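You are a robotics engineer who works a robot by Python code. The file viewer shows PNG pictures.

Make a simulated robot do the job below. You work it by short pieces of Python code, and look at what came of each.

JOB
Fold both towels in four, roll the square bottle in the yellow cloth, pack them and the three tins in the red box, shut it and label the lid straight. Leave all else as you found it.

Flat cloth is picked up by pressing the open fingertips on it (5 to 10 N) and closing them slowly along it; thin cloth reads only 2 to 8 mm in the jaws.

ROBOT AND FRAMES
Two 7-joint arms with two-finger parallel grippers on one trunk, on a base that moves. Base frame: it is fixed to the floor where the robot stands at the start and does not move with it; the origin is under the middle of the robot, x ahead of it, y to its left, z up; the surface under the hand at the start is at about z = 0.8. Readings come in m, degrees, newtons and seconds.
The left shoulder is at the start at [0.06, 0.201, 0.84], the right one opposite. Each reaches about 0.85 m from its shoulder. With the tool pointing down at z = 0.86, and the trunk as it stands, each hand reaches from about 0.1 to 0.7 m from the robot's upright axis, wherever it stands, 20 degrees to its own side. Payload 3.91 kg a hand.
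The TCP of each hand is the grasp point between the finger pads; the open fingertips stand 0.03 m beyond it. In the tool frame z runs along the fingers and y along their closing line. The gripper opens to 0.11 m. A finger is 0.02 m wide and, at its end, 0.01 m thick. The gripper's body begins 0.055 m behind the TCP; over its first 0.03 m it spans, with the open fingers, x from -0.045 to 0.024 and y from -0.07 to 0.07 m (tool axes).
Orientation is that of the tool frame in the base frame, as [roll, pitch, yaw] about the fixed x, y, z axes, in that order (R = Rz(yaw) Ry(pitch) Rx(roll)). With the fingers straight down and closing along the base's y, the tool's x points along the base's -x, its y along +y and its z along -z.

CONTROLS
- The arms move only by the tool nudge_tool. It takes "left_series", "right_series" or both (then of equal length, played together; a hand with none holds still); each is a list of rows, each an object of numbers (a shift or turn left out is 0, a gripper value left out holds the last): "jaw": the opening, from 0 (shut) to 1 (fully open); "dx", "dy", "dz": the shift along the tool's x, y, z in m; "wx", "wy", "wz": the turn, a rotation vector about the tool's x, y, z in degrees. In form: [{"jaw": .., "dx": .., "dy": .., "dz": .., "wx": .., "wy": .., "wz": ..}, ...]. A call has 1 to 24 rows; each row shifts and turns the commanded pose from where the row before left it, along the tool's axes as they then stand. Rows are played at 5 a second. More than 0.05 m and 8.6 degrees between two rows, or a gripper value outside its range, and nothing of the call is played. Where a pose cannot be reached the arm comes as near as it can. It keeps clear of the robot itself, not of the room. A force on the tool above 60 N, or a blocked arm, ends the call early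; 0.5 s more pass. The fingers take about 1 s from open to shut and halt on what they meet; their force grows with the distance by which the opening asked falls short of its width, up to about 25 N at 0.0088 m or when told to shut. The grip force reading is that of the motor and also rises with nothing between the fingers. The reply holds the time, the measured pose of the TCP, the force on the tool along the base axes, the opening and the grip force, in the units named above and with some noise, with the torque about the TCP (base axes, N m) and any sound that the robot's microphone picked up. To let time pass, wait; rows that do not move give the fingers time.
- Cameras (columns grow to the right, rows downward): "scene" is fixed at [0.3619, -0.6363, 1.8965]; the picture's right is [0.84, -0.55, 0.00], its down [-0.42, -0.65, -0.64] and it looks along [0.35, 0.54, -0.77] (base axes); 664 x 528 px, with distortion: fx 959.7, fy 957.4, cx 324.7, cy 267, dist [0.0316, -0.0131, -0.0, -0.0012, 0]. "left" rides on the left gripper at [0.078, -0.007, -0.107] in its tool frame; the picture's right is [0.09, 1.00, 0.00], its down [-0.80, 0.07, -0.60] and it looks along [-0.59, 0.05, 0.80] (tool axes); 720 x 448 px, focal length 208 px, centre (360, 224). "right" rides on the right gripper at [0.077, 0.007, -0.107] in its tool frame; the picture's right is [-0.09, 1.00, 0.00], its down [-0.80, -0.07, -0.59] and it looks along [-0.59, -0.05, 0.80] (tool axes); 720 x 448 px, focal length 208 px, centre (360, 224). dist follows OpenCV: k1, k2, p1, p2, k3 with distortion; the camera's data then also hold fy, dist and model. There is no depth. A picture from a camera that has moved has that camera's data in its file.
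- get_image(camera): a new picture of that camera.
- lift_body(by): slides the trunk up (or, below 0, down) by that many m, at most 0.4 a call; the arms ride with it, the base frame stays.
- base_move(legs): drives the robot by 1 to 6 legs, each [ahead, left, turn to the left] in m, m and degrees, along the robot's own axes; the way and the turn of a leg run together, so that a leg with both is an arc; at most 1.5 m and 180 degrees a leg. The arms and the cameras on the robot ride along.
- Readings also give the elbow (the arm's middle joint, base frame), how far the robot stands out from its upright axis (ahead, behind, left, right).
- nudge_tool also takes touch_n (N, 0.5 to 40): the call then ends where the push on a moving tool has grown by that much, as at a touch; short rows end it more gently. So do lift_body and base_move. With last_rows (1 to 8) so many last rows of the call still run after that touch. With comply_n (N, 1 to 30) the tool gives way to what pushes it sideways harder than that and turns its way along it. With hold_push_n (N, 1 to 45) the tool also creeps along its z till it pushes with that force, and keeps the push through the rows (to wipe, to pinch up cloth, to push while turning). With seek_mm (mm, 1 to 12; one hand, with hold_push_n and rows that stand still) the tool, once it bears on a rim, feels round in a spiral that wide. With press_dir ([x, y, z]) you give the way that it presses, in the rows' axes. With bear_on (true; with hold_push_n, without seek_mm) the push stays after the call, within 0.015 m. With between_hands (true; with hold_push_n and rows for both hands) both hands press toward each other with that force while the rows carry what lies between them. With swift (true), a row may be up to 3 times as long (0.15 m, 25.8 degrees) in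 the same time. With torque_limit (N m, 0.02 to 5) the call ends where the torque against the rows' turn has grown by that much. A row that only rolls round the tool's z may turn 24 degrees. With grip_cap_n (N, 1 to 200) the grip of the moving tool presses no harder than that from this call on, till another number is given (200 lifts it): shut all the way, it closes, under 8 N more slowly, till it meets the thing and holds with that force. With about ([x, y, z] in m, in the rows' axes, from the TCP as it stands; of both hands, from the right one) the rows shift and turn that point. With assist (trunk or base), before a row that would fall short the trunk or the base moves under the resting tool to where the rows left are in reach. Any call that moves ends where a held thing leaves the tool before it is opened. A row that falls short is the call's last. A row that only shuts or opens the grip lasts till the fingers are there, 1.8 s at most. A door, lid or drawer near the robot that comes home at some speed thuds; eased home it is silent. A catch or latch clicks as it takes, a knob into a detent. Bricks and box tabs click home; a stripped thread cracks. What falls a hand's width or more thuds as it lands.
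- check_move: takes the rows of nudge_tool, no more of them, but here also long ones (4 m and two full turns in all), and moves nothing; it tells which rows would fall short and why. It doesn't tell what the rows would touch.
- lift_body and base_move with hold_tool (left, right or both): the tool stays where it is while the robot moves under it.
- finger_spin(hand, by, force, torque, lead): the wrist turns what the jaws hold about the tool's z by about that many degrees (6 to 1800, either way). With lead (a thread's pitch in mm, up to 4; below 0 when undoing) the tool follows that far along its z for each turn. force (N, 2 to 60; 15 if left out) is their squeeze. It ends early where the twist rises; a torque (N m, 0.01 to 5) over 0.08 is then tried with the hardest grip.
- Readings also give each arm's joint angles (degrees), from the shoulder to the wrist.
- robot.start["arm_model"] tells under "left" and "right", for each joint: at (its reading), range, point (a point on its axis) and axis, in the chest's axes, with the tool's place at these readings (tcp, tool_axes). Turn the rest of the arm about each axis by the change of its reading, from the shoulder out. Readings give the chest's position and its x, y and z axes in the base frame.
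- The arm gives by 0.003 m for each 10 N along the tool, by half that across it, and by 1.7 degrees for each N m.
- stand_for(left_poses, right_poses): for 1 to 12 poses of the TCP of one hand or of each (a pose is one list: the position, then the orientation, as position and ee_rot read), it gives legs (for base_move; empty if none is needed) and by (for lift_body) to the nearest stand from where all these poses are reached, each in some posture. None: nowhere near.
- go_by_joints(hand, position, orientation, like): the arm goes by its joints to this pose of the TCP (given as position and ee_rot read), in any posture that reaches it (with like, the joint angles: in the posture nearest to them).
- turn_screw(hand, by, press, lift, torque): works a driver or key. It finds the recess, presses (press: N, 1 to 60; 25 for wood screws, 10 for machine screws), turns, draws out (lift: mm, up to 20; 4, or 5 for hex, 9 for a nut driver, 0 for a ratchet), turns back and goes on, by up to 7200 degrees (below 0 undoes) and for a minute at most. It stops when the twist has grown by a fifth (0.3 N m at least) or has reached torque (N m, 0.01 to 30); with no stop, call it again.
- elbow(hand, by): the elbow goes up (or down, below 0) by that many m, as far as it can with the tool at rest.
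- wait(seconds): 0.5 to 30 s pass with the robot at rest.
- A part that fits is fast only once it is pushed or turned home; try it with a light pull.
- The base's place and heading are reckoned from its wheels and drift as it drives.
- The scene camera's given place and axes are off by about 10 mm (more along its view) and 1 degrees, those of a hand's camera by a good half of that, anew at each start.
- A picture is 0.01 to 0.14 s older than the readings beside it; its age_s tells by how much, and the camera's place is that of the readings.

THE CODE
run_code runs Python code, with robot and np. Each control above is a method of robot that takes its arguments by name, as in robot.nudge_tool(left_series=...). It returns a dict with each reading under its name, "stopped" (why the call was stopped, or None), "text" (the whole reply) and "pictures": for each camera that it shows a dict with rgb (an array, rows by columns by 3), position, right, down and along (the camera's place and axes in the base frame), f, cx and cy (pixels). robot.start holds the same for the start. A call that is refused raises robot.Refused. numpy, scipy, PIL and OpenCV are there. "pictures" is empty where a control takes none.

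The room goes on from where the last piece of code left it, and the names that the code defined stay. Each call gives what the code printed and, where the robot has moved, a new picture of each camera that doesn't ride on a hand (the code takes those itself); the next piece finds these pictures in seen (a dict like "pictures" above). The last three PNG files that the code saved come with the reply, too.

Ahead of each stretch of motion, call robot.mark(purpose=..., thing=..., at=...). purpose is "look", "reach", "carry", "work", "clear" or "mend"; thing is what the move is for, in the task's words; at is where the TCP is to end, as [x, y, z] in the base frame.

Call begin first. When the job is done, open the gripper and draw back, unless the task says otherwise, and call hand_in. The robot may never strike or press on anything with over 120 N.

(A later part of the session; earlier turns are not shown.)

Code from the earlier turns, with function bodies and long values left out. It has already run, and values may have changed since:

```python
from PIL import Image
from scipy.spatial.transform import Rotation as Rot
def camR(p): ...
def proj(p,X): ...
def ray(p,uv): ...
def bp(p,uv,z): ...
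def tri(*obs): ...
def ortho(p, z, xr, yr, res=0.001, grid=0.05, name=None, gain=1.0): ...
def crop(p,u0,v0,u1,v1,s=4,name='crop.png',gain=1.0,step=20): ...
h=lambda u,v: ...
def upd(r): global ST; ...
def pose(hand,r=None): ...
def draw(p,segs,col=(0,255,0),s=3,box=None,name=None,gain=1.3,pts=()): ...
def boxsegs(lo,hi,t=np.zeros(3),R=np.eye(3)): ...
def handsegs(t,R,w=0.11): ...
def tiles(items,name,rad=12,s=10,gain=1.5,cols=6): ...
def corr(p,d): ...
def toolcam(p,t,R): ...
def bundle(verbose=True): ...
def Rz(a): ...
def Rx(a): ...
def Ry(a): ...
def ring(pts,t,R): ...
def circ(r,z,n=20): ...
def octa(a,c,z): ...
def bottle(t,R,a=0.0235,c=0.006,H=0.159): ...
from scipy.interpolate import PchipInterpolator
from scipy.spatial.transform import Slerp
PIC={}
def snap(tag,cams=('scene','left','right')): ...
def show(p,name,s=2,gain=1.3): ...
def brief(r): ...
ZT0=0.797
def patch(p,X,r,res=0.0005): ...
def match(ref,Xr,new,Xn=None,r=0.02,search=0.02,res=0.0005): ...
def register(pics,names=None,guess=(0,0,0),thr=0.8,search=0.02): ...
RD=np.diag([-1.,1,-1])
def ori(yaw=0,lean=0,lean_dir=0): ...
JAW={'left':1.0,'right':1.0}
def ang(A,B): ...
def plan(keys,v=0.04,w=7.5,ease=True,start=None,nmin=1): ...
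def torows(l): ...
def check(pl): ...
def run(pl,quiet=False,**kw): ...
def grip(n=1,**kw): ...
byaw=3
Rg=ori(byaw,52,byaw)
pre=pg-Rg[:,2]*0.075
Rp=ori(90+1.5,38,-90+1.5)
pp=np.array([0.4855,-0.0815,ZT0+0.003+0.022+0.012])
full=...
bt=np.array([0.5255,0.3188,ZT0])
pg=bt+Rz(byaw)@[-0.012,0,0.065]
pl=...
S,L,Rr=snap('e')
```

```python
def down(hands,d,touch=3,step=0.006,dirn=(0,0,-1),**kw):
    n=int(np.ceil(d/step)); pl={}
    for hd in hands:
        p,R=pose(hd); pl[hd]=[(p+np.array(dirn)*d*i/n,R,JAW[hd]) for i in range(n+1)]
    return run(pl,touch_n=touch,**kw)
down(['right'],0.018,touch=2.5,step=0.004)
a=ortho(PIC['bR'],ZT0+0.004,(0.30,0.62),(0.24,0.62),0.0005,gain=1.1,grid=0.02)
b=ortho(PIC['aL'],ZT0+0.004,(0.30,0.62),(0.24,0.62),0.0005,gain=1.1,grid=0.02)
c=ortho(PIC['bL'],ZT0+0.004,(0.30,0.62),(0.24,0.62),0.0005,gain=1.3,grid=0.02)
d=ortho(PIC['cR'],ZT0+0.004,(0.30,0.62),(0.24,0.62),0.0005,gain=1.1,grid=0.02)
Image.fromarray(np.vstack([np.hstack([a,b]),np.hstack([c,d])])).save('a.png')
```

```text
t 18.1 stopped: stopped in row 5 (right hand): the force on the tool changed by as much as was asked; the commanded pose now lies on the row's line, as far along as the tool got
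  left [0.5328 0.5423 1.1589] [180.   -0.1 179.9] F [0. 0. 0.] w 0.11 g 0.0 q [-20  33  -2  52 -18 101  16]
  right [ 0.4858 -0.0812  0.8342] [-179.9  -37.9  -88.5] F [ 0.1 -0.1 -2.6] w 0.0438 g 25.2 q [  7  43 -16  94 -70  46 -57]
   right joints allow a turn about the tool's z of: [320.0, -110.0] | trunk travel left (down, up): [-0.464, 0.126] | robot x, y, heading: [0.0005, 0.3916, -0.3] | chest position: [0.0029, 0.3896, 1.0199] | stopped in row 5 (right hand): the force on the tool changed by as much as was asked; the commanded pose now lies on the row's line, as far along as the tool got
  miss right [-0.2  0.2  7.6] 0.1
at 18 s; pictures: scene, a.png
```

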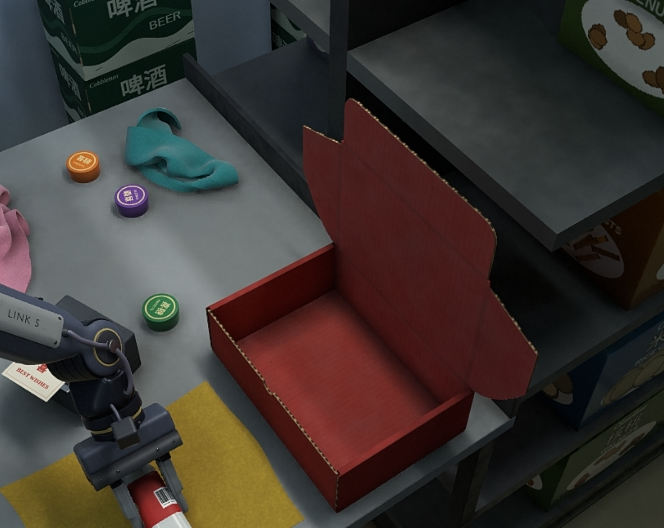

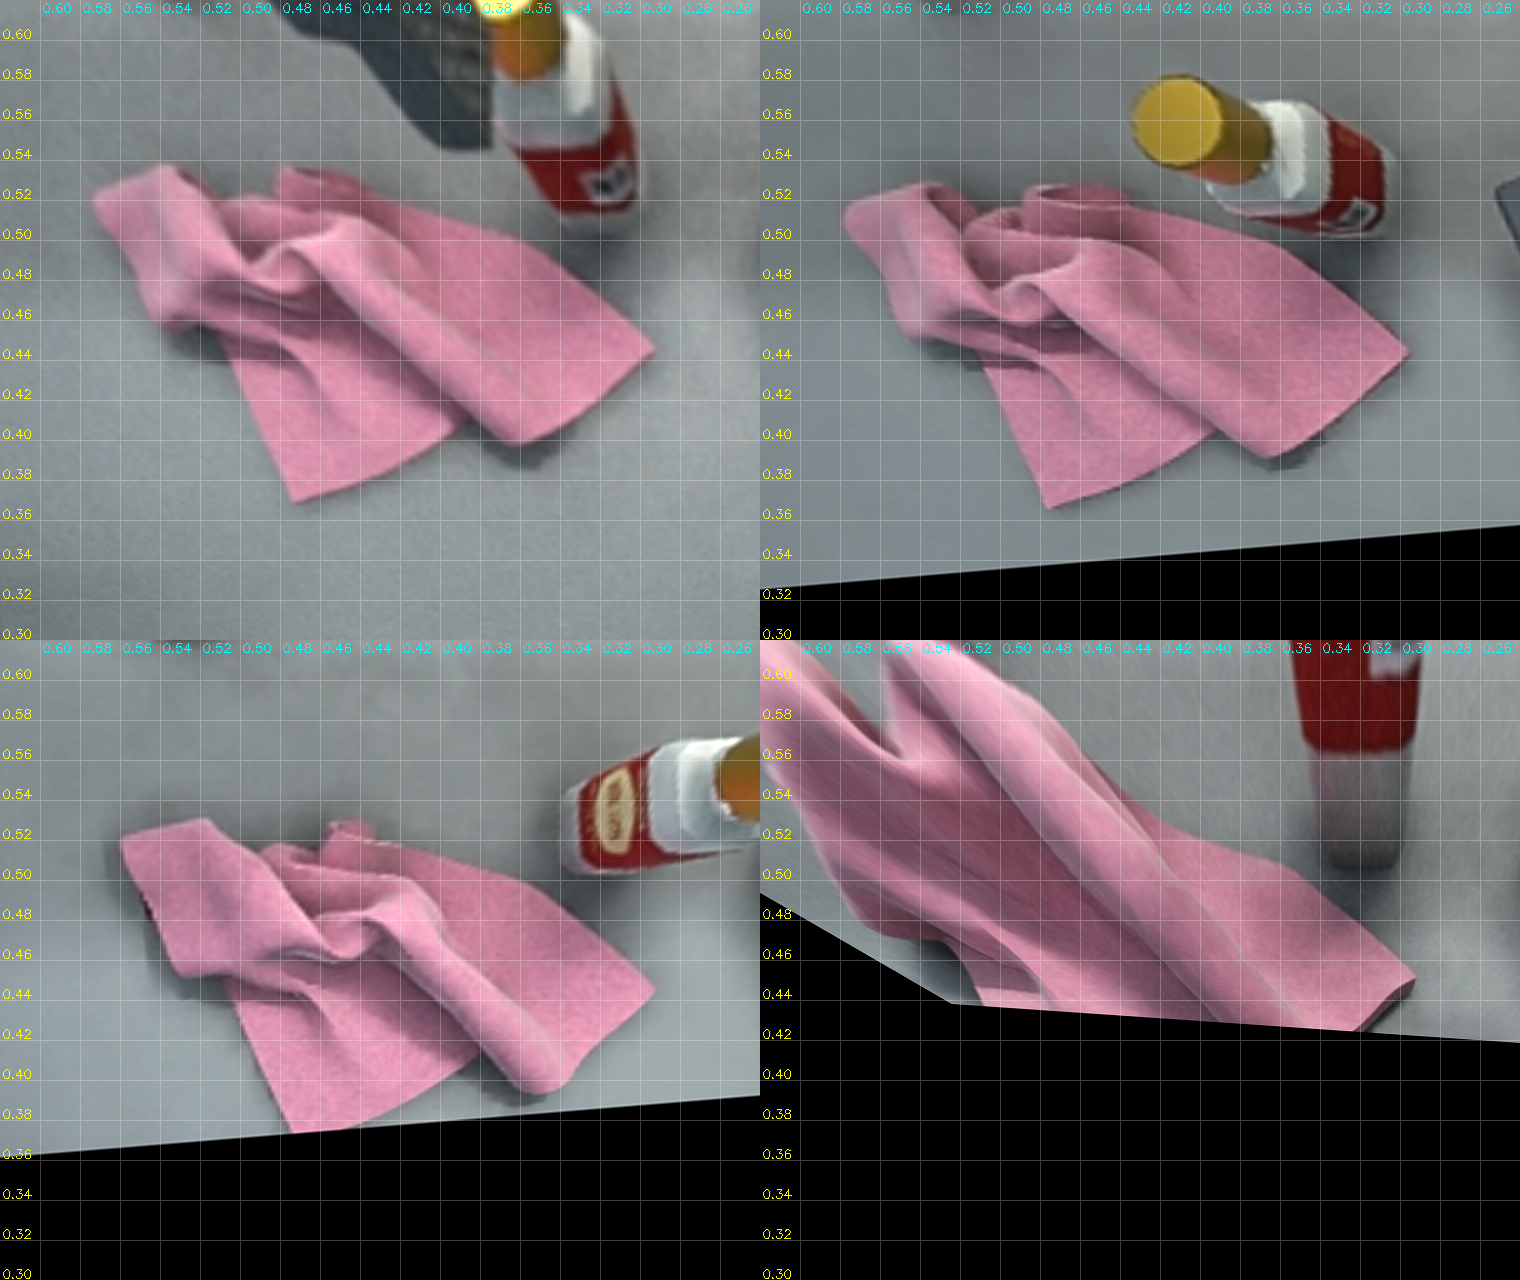

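```python
def e2(a): return np.array([np.cos(np.radians(a)),np.sin(np.radians(a)),0])
UP=np.array([0,0,1.])
A=np.array([0.4455,0.292,0]);B=np.array([0.368,0.473,0])
gA=A+0.020*e2(131)+0.030*e2(51)+UP*0.831; gB=B+0.020*e2(-70)+0.030*e2(23)+UP*0.831
RA=ori(135); RB=ori(-68)
robot.mark(purpose='clear',thing='square bottle',at=(pose('right')[0]+[0,0.03,0.06]).tolist())
grip(1,right=0.62)
p,R=pose('right'); pL,RL=pose('left')
pl=plan({'right':[(p+[0,0.02,0.06],R,0.62),((0.47,0.10,0.965),ori(110,15,-90),0.5),(gA+[0,-0.02,0.105],RA,0.37),(gA+UP*0.03,RA,0.37)],
         'left':[(pL+[-0.015,-0.005,-0.03],ori(-8),0.9),((0.46,0.51,1.02),ori(-38),0.6),(gB+[0,0.01,0.09],RB,0.37),(gB+UP*0.03,RB,0.37)]})
c=check(pl)
if 'every row' in c['text']:
    robot.mark(purpose='reach',thing='pink towel',at=gA.tolist())
    run(pl)
    S,L,Rr=snap('f')
    def foot(g,R,w): 
        return ring([(-.01,w/2,.03),(.01,w/2,.03),(.01,w/2+.01,.03),(-.01,w/2+.01,.03)],g,R)+ring([(-.01,-w/2,.03),(.01,-w/2,.03),(.01,-w/2-.01,.03),(-.01,-w/2-.01,.03)],g,R)
    draw(L,foot(gB,RB,.0407),s=3,box=(150,0,570,290),name='a.png',gain=1.1)
    draw(Rr,foot(gA,RA,.0407),s=3,box=(150,0,570,290),name='b.png',gain=1.1)
```

```text
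t 18.8 stopped: None
  left [0.5327 0.5424 1.159 ] [180.   -0.1 179.9] F [ 0.2  0.  -0.1] w 0.11 g 0.0 q [-20  33  -2  52 -18 101  16]
  right [ 0.4859 -0.0812  0.8343] [-180.   -37.9  -88.5] F [ 0.1 -0.2  0.4] w 0.0678 g 0.0 q [  7  43 -16  94 -69  46 -57]
   right joints allow a turn about the tool's z of: [320.0, -110.0] | trunk travel left (down, up): [-0.464, 0.126] | robot x, y, heading: [0.0005, 0.3916, -0.3] | chest position: [0.0028, 0.3897, 1.02]
15 rows; check: every row is in reach
t 22.8 stopped: None
  left [0.4019 0.4665 0.862 ] [-179.9    0.   112. ] F [-0.5  0.1 -0.1] w 0.042 g 0.1 q [-17  37   6 112 -33  44 -20]
  right [0.4514 0.3306 0.8617] [180.   -0.1 -45.1] F [ 0.  -0.2  0. ] w 0.0412 g 0.0 q [-12  44  13 100 -36  50 -86]
   left joints allow a turn about the tool's z of: [180.0, -270.0] | right joints allow a turn about the tool's z of: [330.0, -100.0] | trunk travel left (down, up): [-0.464, 0.126] | robot x, y, heading: [0.0005, 0.3916, -0.3] | chest position: [0.0025, 0.3902, 1.02]
  miss right [0.1 0.2 0.7] 0.1
  miss left [-0.6  0.6  1. ] 0.1
at 23 s; pictures: scene, a.png, b.png
```

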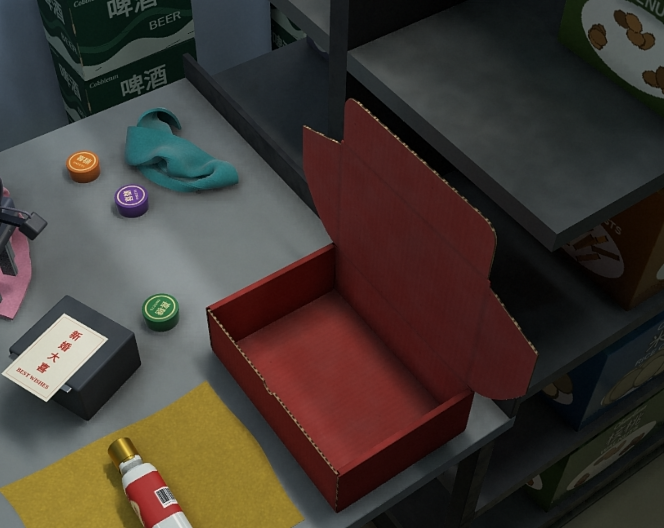

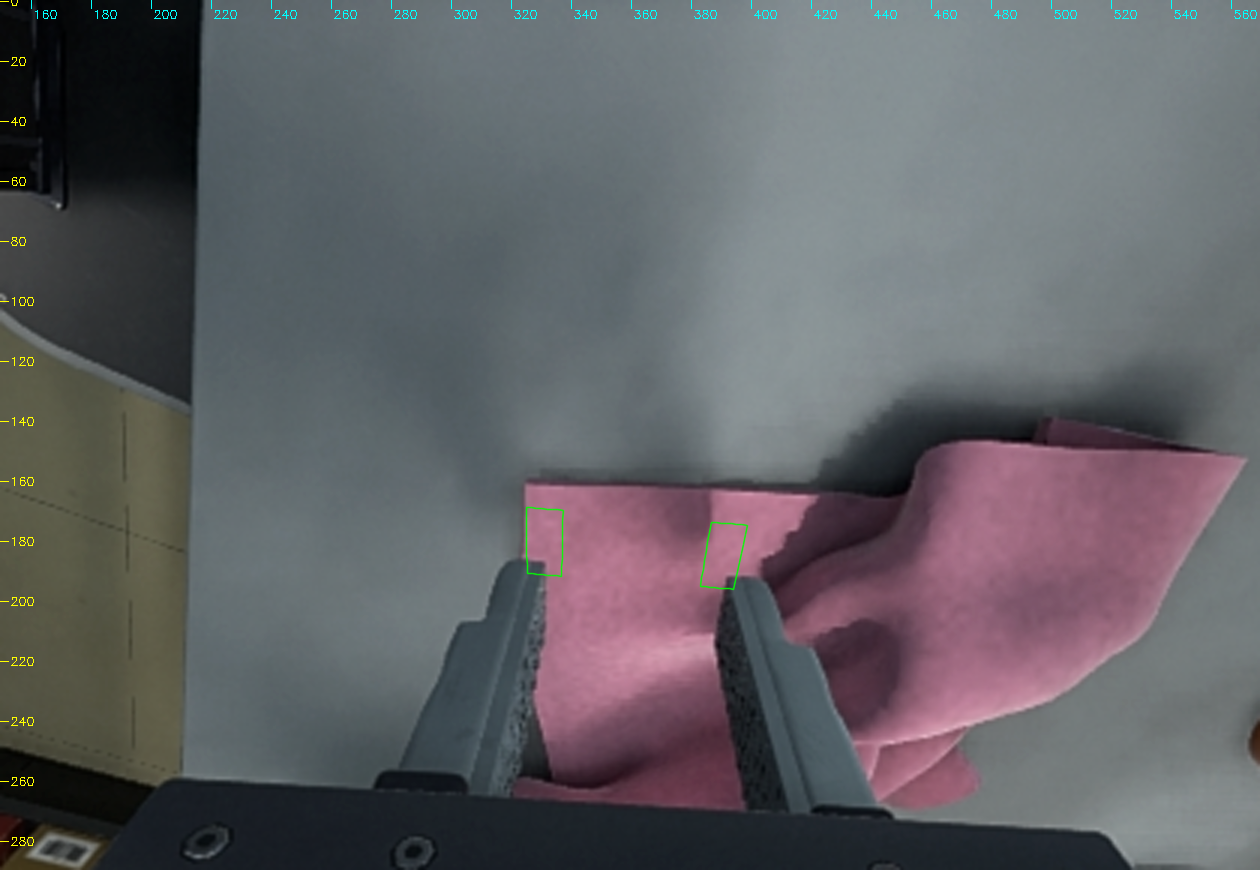

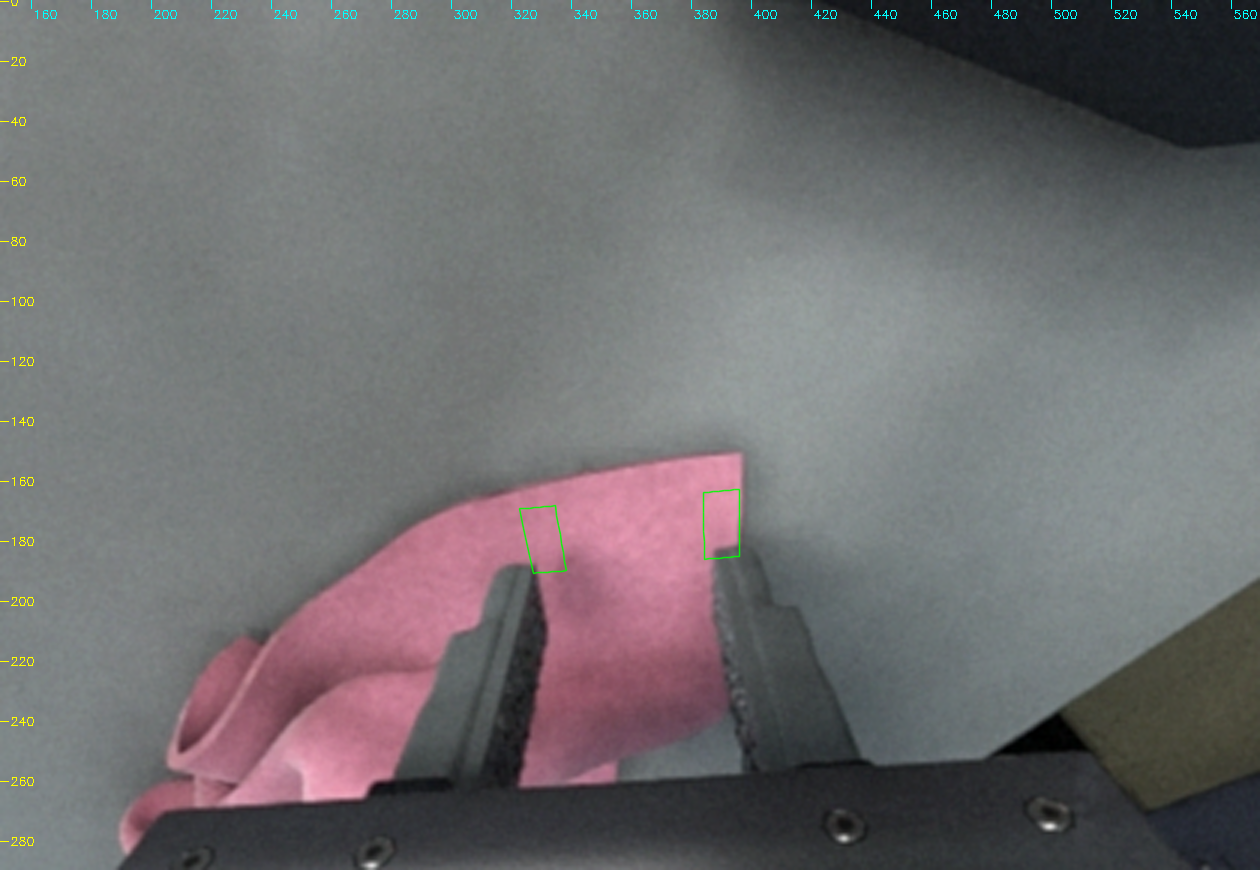

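```python
robot.mark(purpose='reach',thing='pink towel',at=gA.tolist())
run(plan({'right':[(gA+UP*0.002,RA)],'left':[(gB+UP*0.002,RB)]},v=0.015))
def pinch(hands,f=7,hold=4,step=0.006):
    a={}
    w0=max(JAW[hd] for hd in hands)*0.11; n=max(2,int(np.ceil((w0-0.010)/step)))
    for hd in hands:
        js=[JAW[hd]]*hold+list(np.linspace(JAW[hd],0.010/0.11,n+1)[1:])+[0,0]
        a[hd+'_series']=[{'jaw':float(j)} for j in js]; JAW[hd]=0.0
    r=upd(robot.nudge_tool(**a,hold_push_n=f)); brief(r); return r
pinch(['left','right'])
S,L,Rr=snap('g')
def two(box=(150,0,570,290),s=3,gain=1.1):
    crop(L,*box,s=s,name='a.png',gain=gain); crop(Rr,*box,s=s,name='b.png',gain=gain)
two()
```

```text
t 24.4 stopped: None
  left [0.4023 0.4662 0.8339] [179.8   0.4 112. ] F [0.5 1.  4.7] w 0.0382 g 0.5 q [-17  41   4 113 -36  39 -18]
  right [0.4514 0.3302 0.8337] [-179.9   -0.1  -45.1] F [-0.6 -0.9  5. ] w 0.0412 g 0.1 q [-12  47  11 101 -38  47 -85]
   left joints allow a turn about the tool's z of: [180.0, -270.0] | right joints allow a turn about the tool's z of: [330.0, -100.0] | trunk travel left (down, up): [-0.464, 0.126] | robot x, y, heading: [0.0005, 0.3916, -0.3] | chest position: [0.0022, 0.3901, 1.0201]
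  miss right [ 0.1 -0.2  0.7] 0.2
  miss left [-0.2  0.3  0.9] 0.4
t 29.2 stopped: None
  left [0.4024 0.4659 0.8337] [179.5   0.1 112. ] F [-0.7  0.2  6.8] w 0.0047 g 24.9 q [-17  41   4 113 -36  39 -17]
  right [0.4514 0.3304 0.8334] [-179.8    0.   -45. ] F [-0.1 -0.5  7.1] w 0.0048 g 25.1 q [-12  47  11 101 -38  46 -85]
   left joints allow a turn about the tool's z of: [180.0, -270.0] | right joints allow a turn about the tool's z of: [330.0, -100.0] | trunk travel left (down, up): [-0.464, 0.126] | robot x, y, heading: [0.0005, 0.3916, -0.3] | chest position: [0.0019, 0.3901, 1.0201]
at 29 s; pictures: scene, a.png, b.png
```

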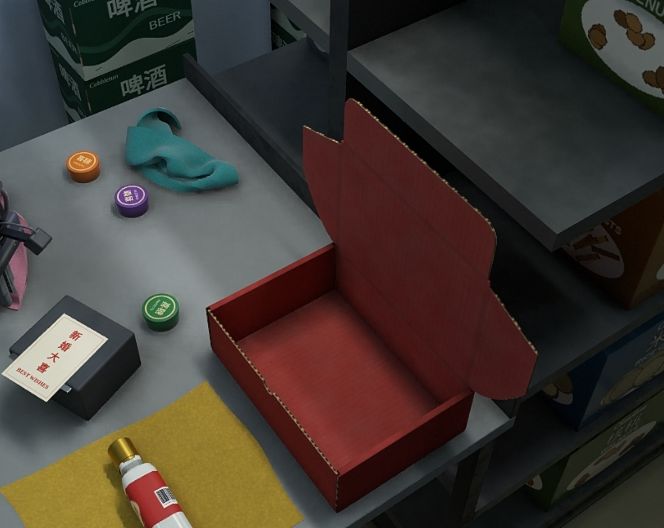

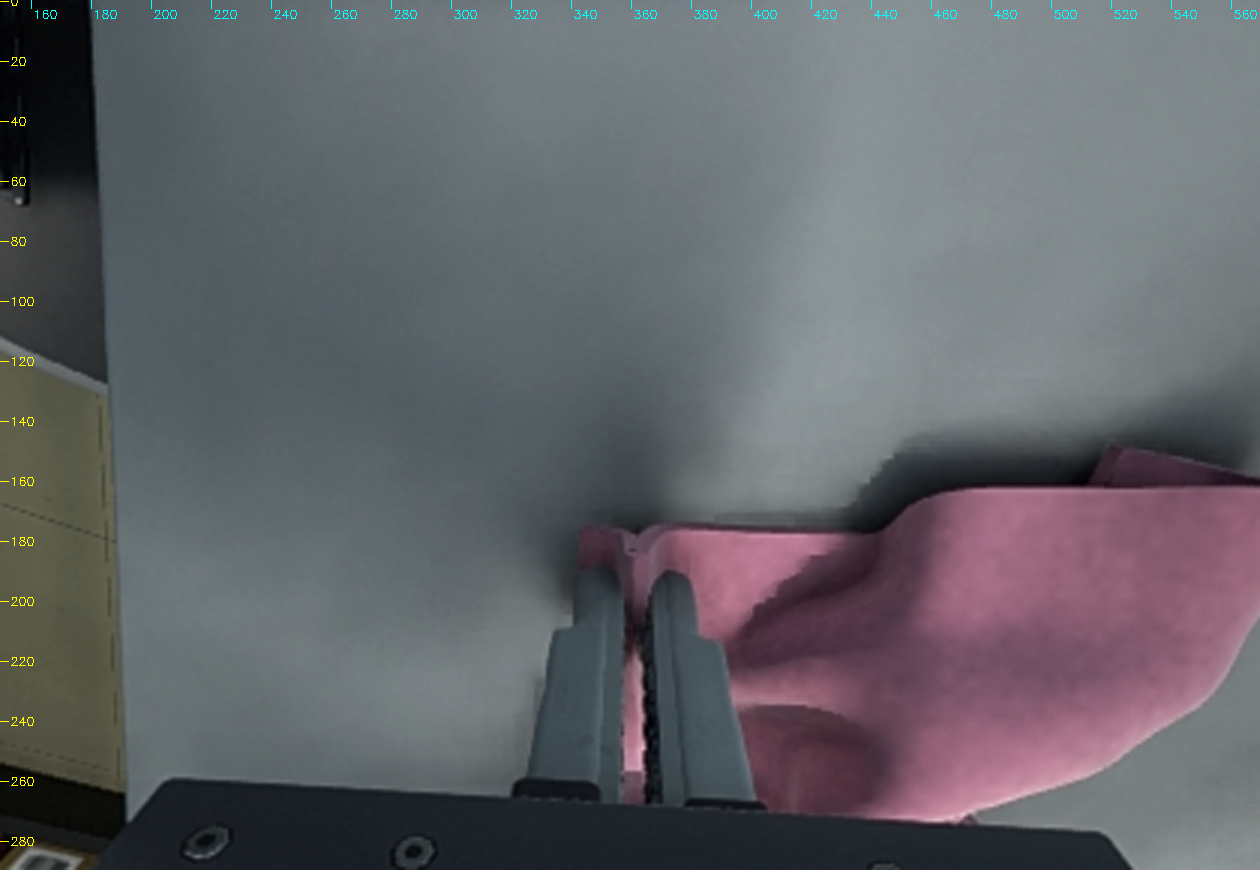

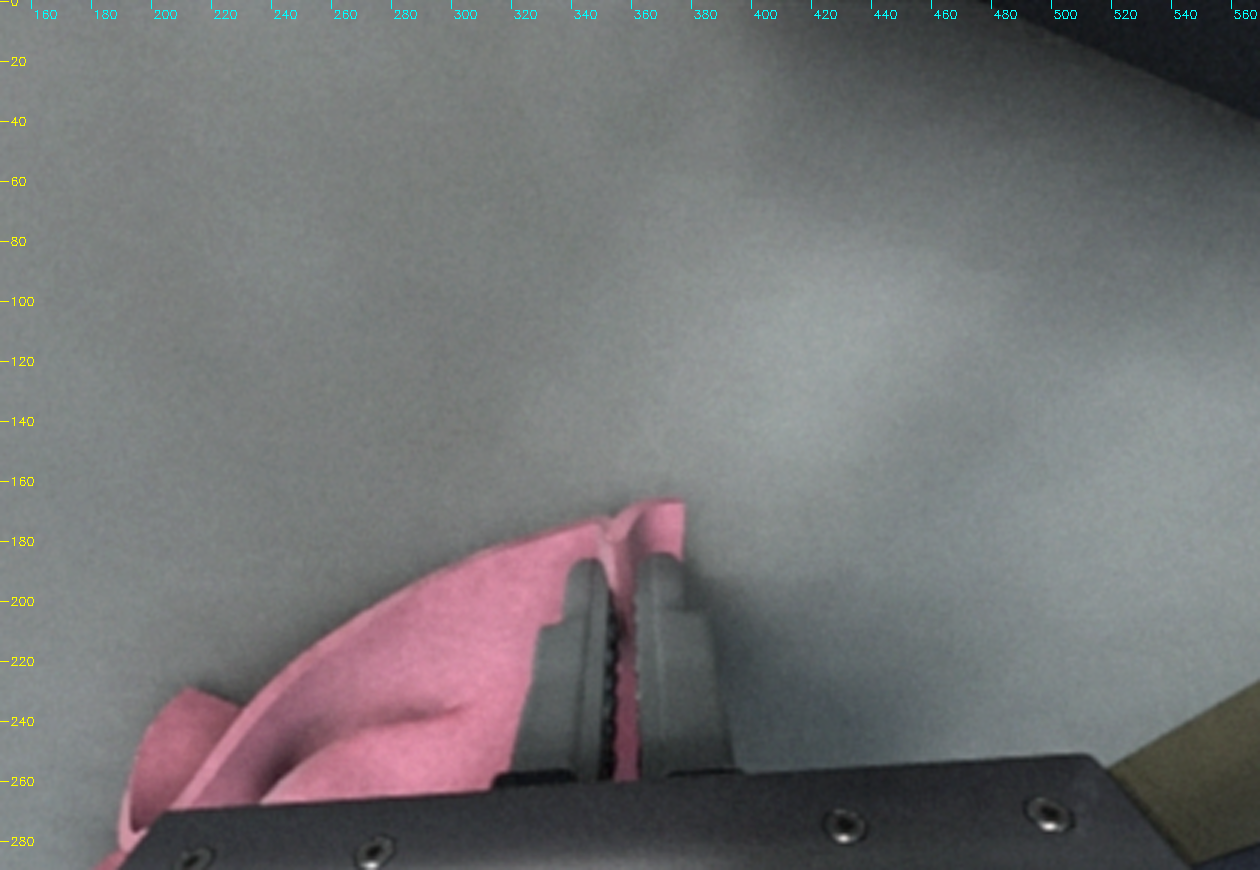

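```python
RRs=ori(90); RLs=ori(-90); yc=0.48
pl=plan({'right':[(gA+[-0.005,0,0.05],ori(128)),((0.39,0.365,1.0),ori(102)),((0.36,yc-0.092,1.10),RRs)],
         'left':[(gB+[-0.002,0.01,0.05],ori(-71)),((0.38,0.535,1.0),ori(-84)),((0.36,yc+0.092,1.10),RLs)]},v=0.035)
check(pl)
robot.mark(purpose='work',thing='pink towel',at=[0.36,yc-0.092,1.10])
run(pl)
S,L,Rr=snap('h'); two((150,0,570,290))
```

```text
10 rows; check: every row is in reach
t 31.8 stopped: None
  left [0.3611 0.5738 1.0971] [-179.6    0.3   90.3] F [-0.3  0.2 -0.5] w 0.0044 g 24.8 q [ -6   3  15 101 -19  84 -65]
  right [0.3607 0.3889 1.0985] [179.9  -0.2 -89.8] F [0.  0.  0.1] w 0.0044 g 24.9 q [-33  22  14  90 -19  84 -39]
   left joints allow a turn about the tool's z of: [100.0, -230.0] | right joints allow a turn about the tool's z of: [250.0, -170.0] | trunk travel left (down, up): [-0.464, 0.126] | robot x, y, heading: [0.0005, 0.3916, -0.3] | chest position: [0.0018, 0.3906, 1.02]
  miss right [ 0.7  0.9 -1.5] 0.3
  miss left [ 1.1  1.8 -2.9] 0.6
at 32 s; pictures: scene, a.png, b.png
```

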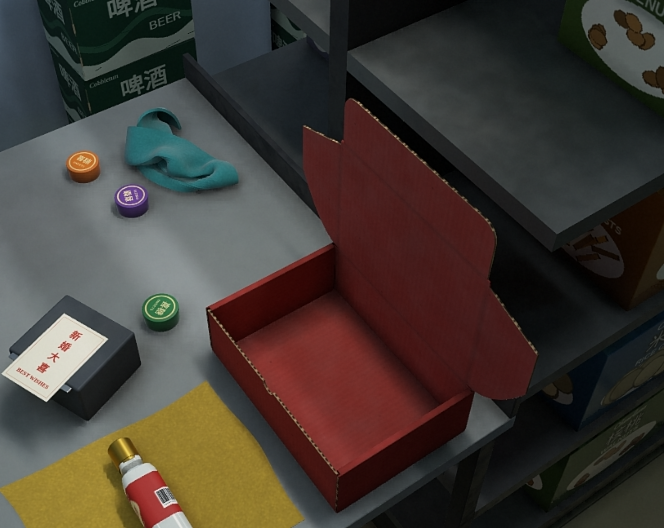

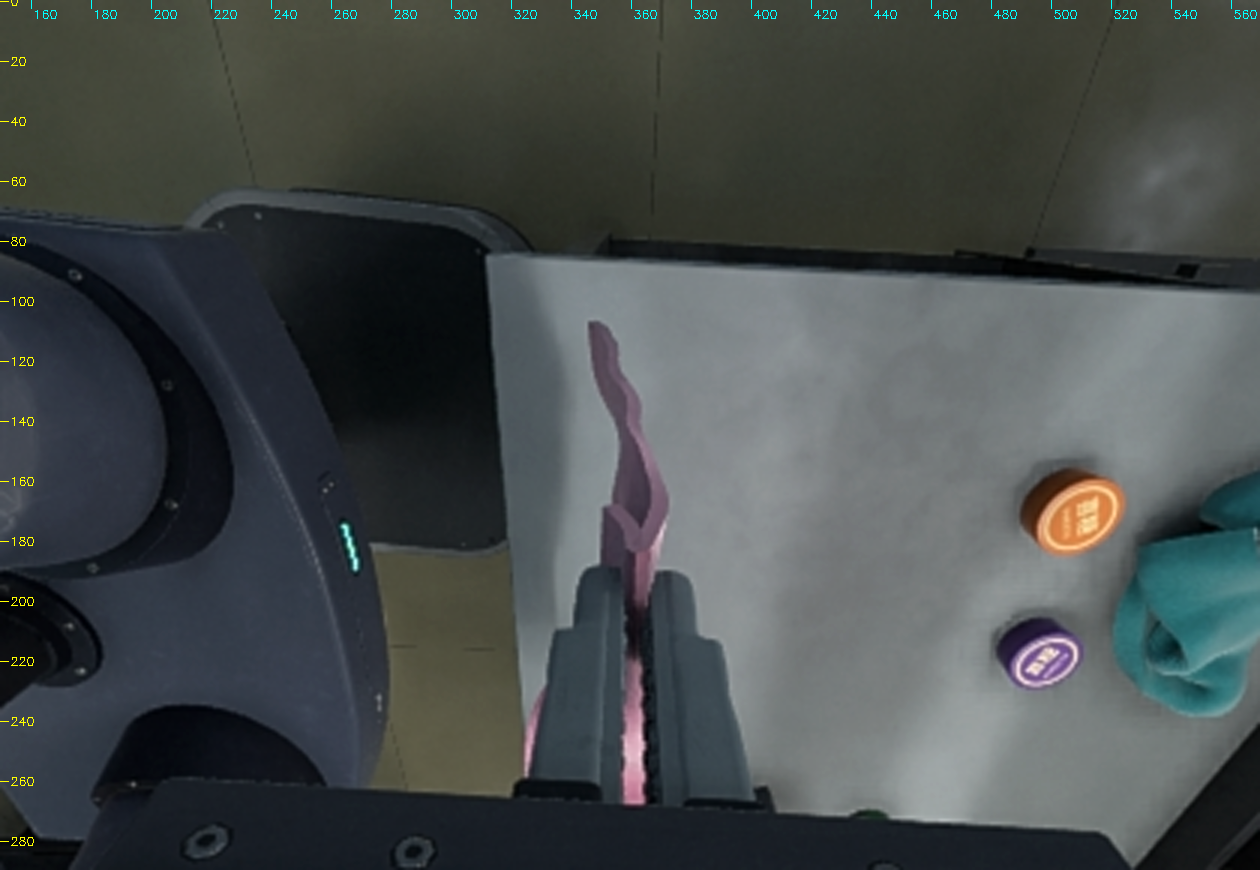

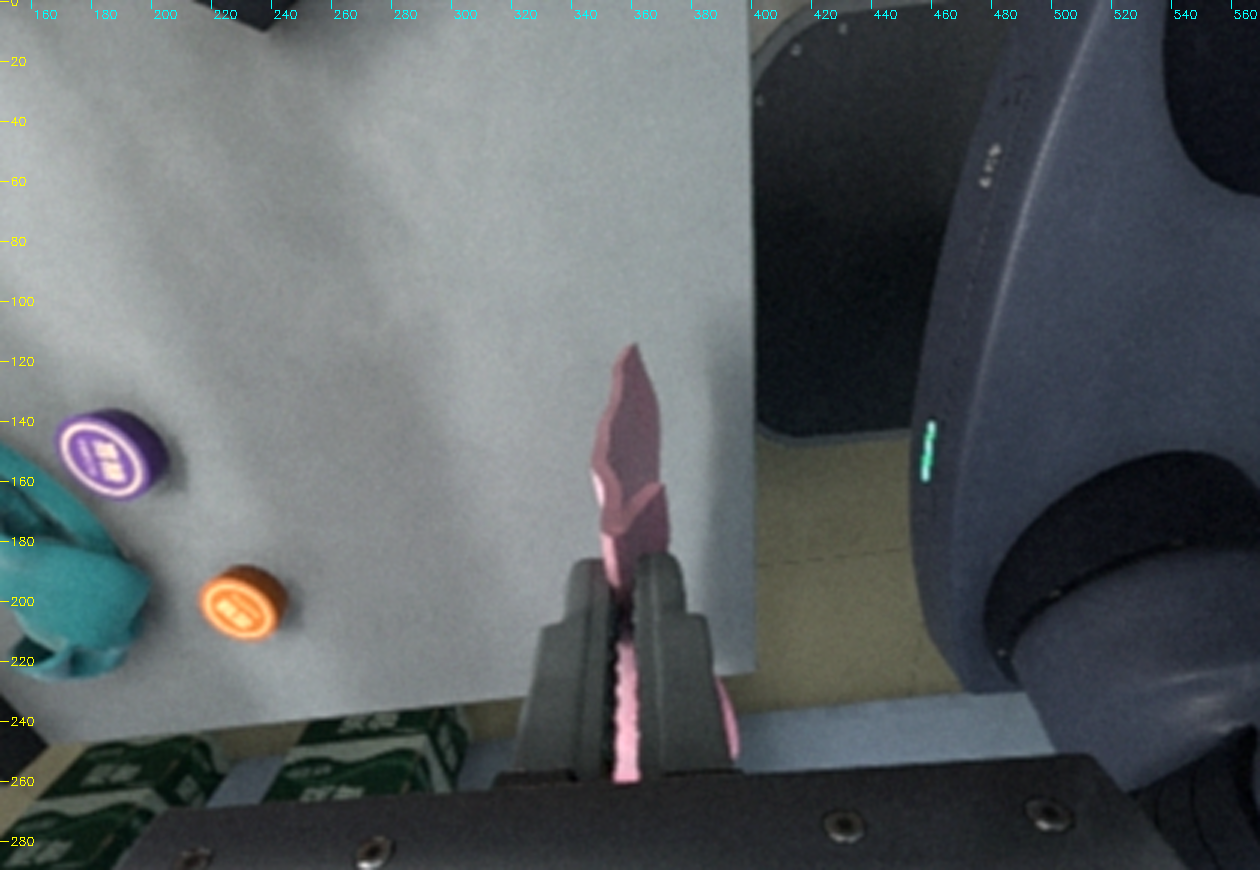

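```python
def both(x,z,half,yc=0.48,lean=0,ld=0,j=None,yaw=0):
    return {'right':((x+np.sin(np.radians(yaw))*half,yc-half,z),ori(90+yaw,lean,ld),j),'left':((x-np.sin(np.radians(yaw))*half,yc+half,z),ori(-90+yaw,lean,ld),j)}
def keys(*ks): return {hd:[k[hd] for k in ks] for hd in ks[0]}
pl=plan(keys(both(0.368,1.05,0.100),both(0.425,0.98,0.101),both(0.515,0.912,0.101)),v=0.025)
robot.mark(purpose='work',thing='pink towel',at=[0.515,0.379,0.912])
run(pl)
S,L,Rr=snap('i'); two((150,0,570,290))
def oo(box=((0.30,0.62),(0.28,0.66)),z=0.804,res=0.0005,gl=1.2,gr=1.1,name='c.png',grid=0.02):
    Image.fromarray(np.hstack([ortho(L,z,*box,res,gain=gl,grid=grid),ortho(Rr,z,*box,res,gain=gr,grid=grid)])).save(name)
oo()
```

```text
t 35.6 stopped: None
  left [0.5156 0.58   0.9118] [-179.8   -0.1   89.6] F [-0.6 -0.3 -0.2] w 0.0044 g 25.4 q [  0  37   8  89 -29  60 -68]
  right [0.5149 0.3779 0.9109] [179.9   0.1 -90.4] F [0.  0.  0.1] w 0.0044 g 25.0 q [-20  49   7  80 -27  63 -49]
   left joints allow a turn about the tool's z of: [120.0, -300.0] | right joints allow a turn about the tool's z of: [270.0, -140.0] | trunk travel left (down, up): [-0.464, 0.126] | robot x, y, heading: [0.0005, 0.3916, -0.3] | chest position: [0.0029, 0.3907, 1.02]
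  miss right [-0.1 -1.1 -1.1] 0.4
  miss left [ 0.6 -1.  -0.2] 0.5
at 36 s; pictures: scene, a.png, b.png, c.png
```

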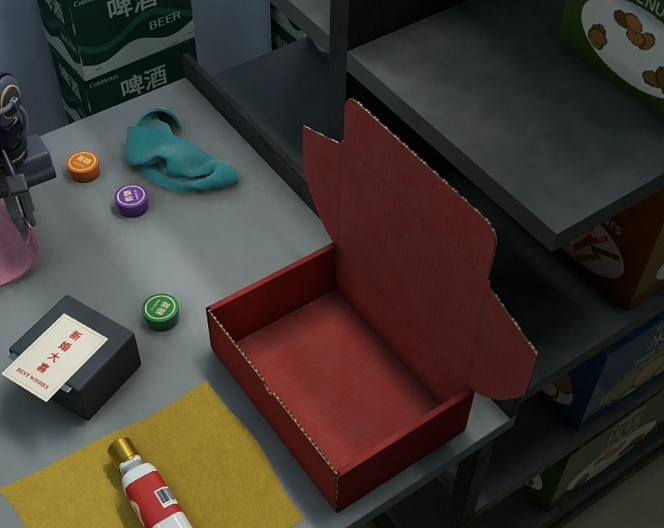

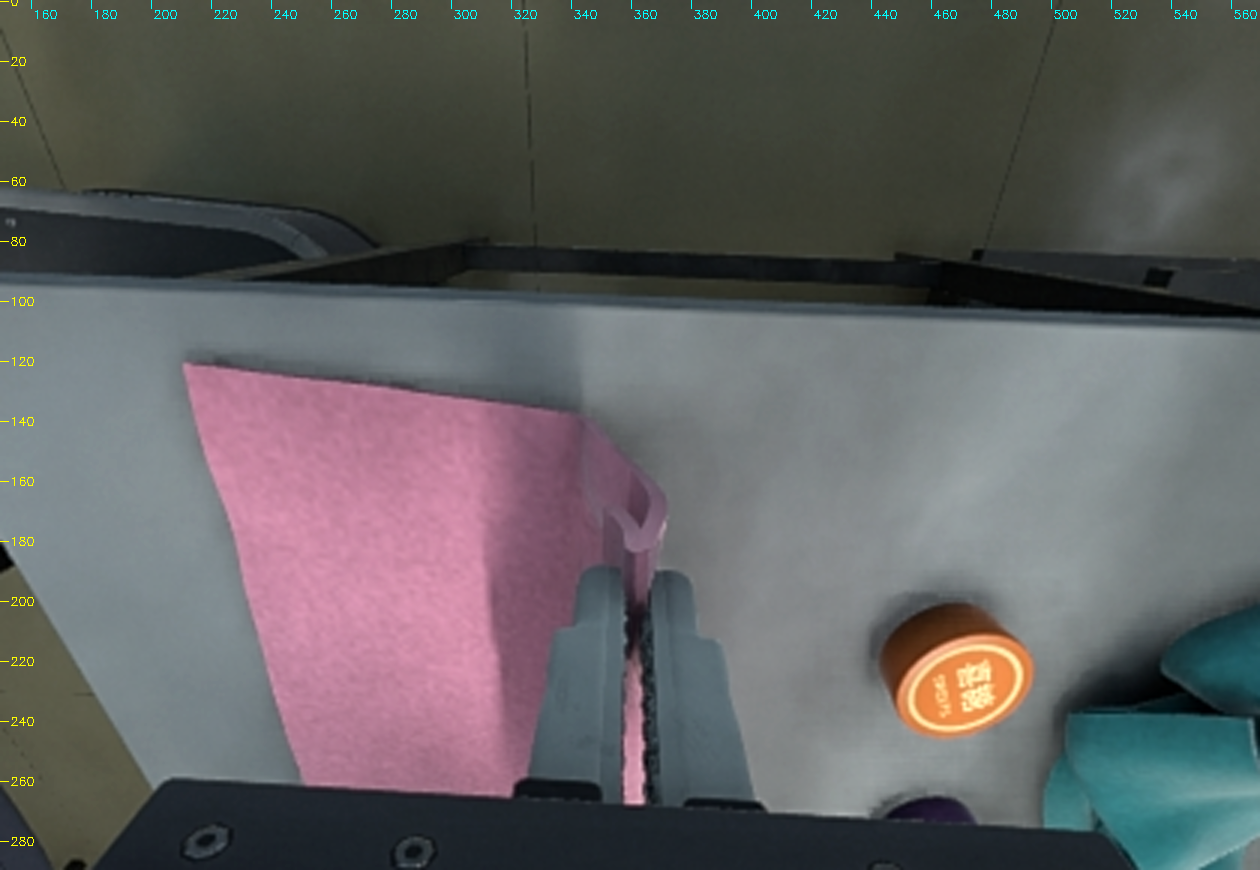

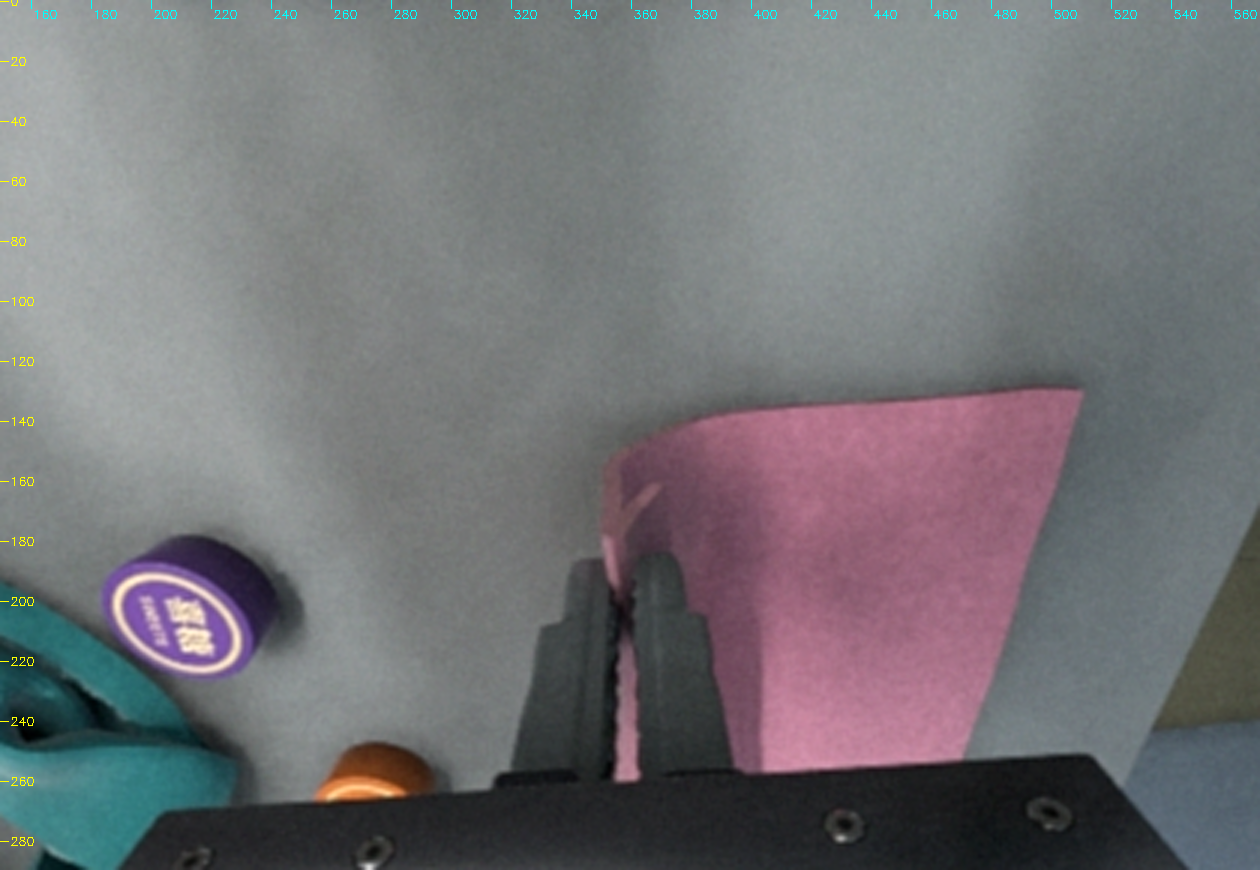

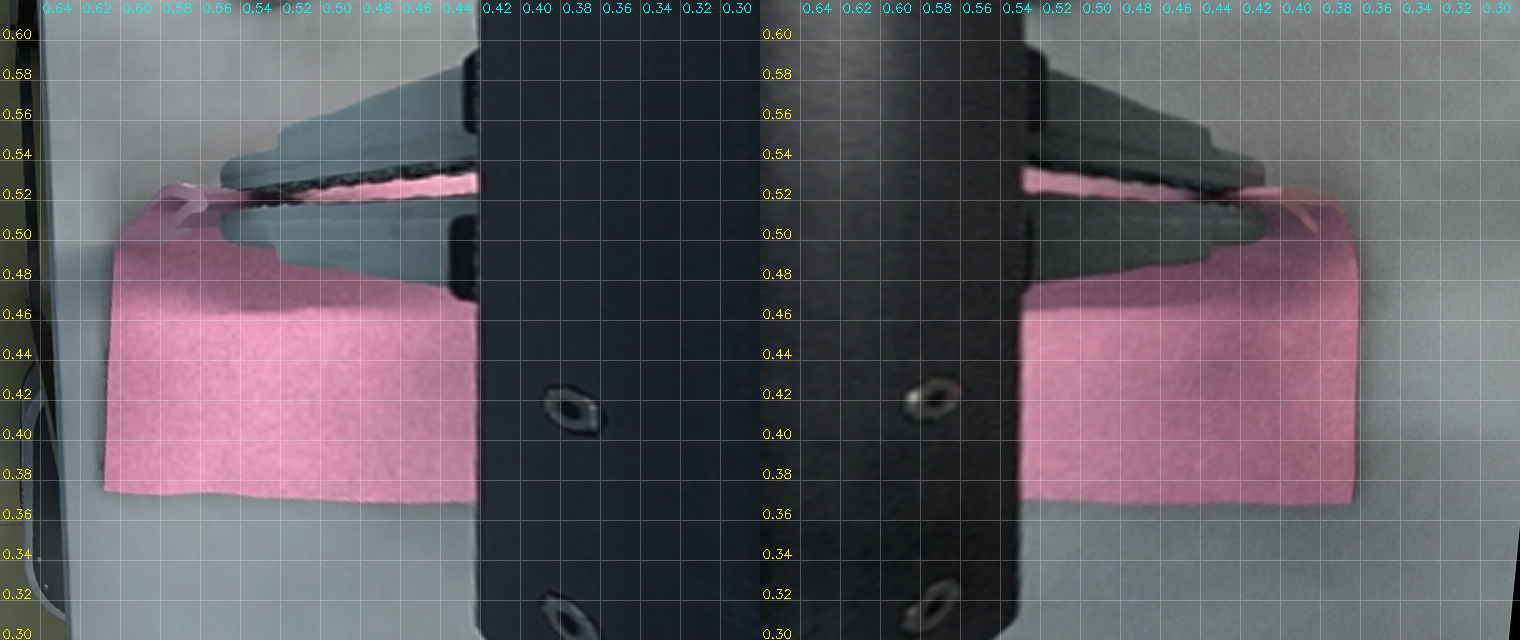

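```python
pl=plan(keys(both(0.48,0.905,0.101,0.483),both(0.44,0.885,0.1015,0.485,yaw=-1),both(0.412,0.848,0.1015,0.486,yaw=-1.3)),v=0.018)
robot.mark(purpose='work',thing='pink towel',at=[0.412,0.385,0.848])
run(pl)
S,L,Rr=snap('j'); two((220,80,500,280),s=4)
oo(z=0.808)
```

```text
t 37.8 stopped: None
  left [0.4146 0.5873 0.8486] [-179.9    0.    88.9] F [0.  0.4 1.6] w 0.0044 g 25.0 q [  1  32   4 114 -35  41 -60]
  right [0.4093 0.385  0.8486] [-180.    0.  -91.] F [0.2 0.  0.7] w 0.0044 g 24.8 q [-26  46   5 104 -30  44 -35]
   left joints allow a turn about the tool's z of: [130.0, -320.0] | right joints allow a turn about the tool's z of: [280.0, -160.0] | trunk travel left (down, up): [-0.464, 0.126] | robot x, y, heading: [0.0005, 0.3916, -0.3] | chest position: [0.0024, 0.3907, 1.0201]
  miss right [-0.4  0.5  0.6] 0.3
  miss left [ 0.3 -0.2  0.6] 0.2
at 38 s; pictures: scene, a.png, b.png, c.png
```

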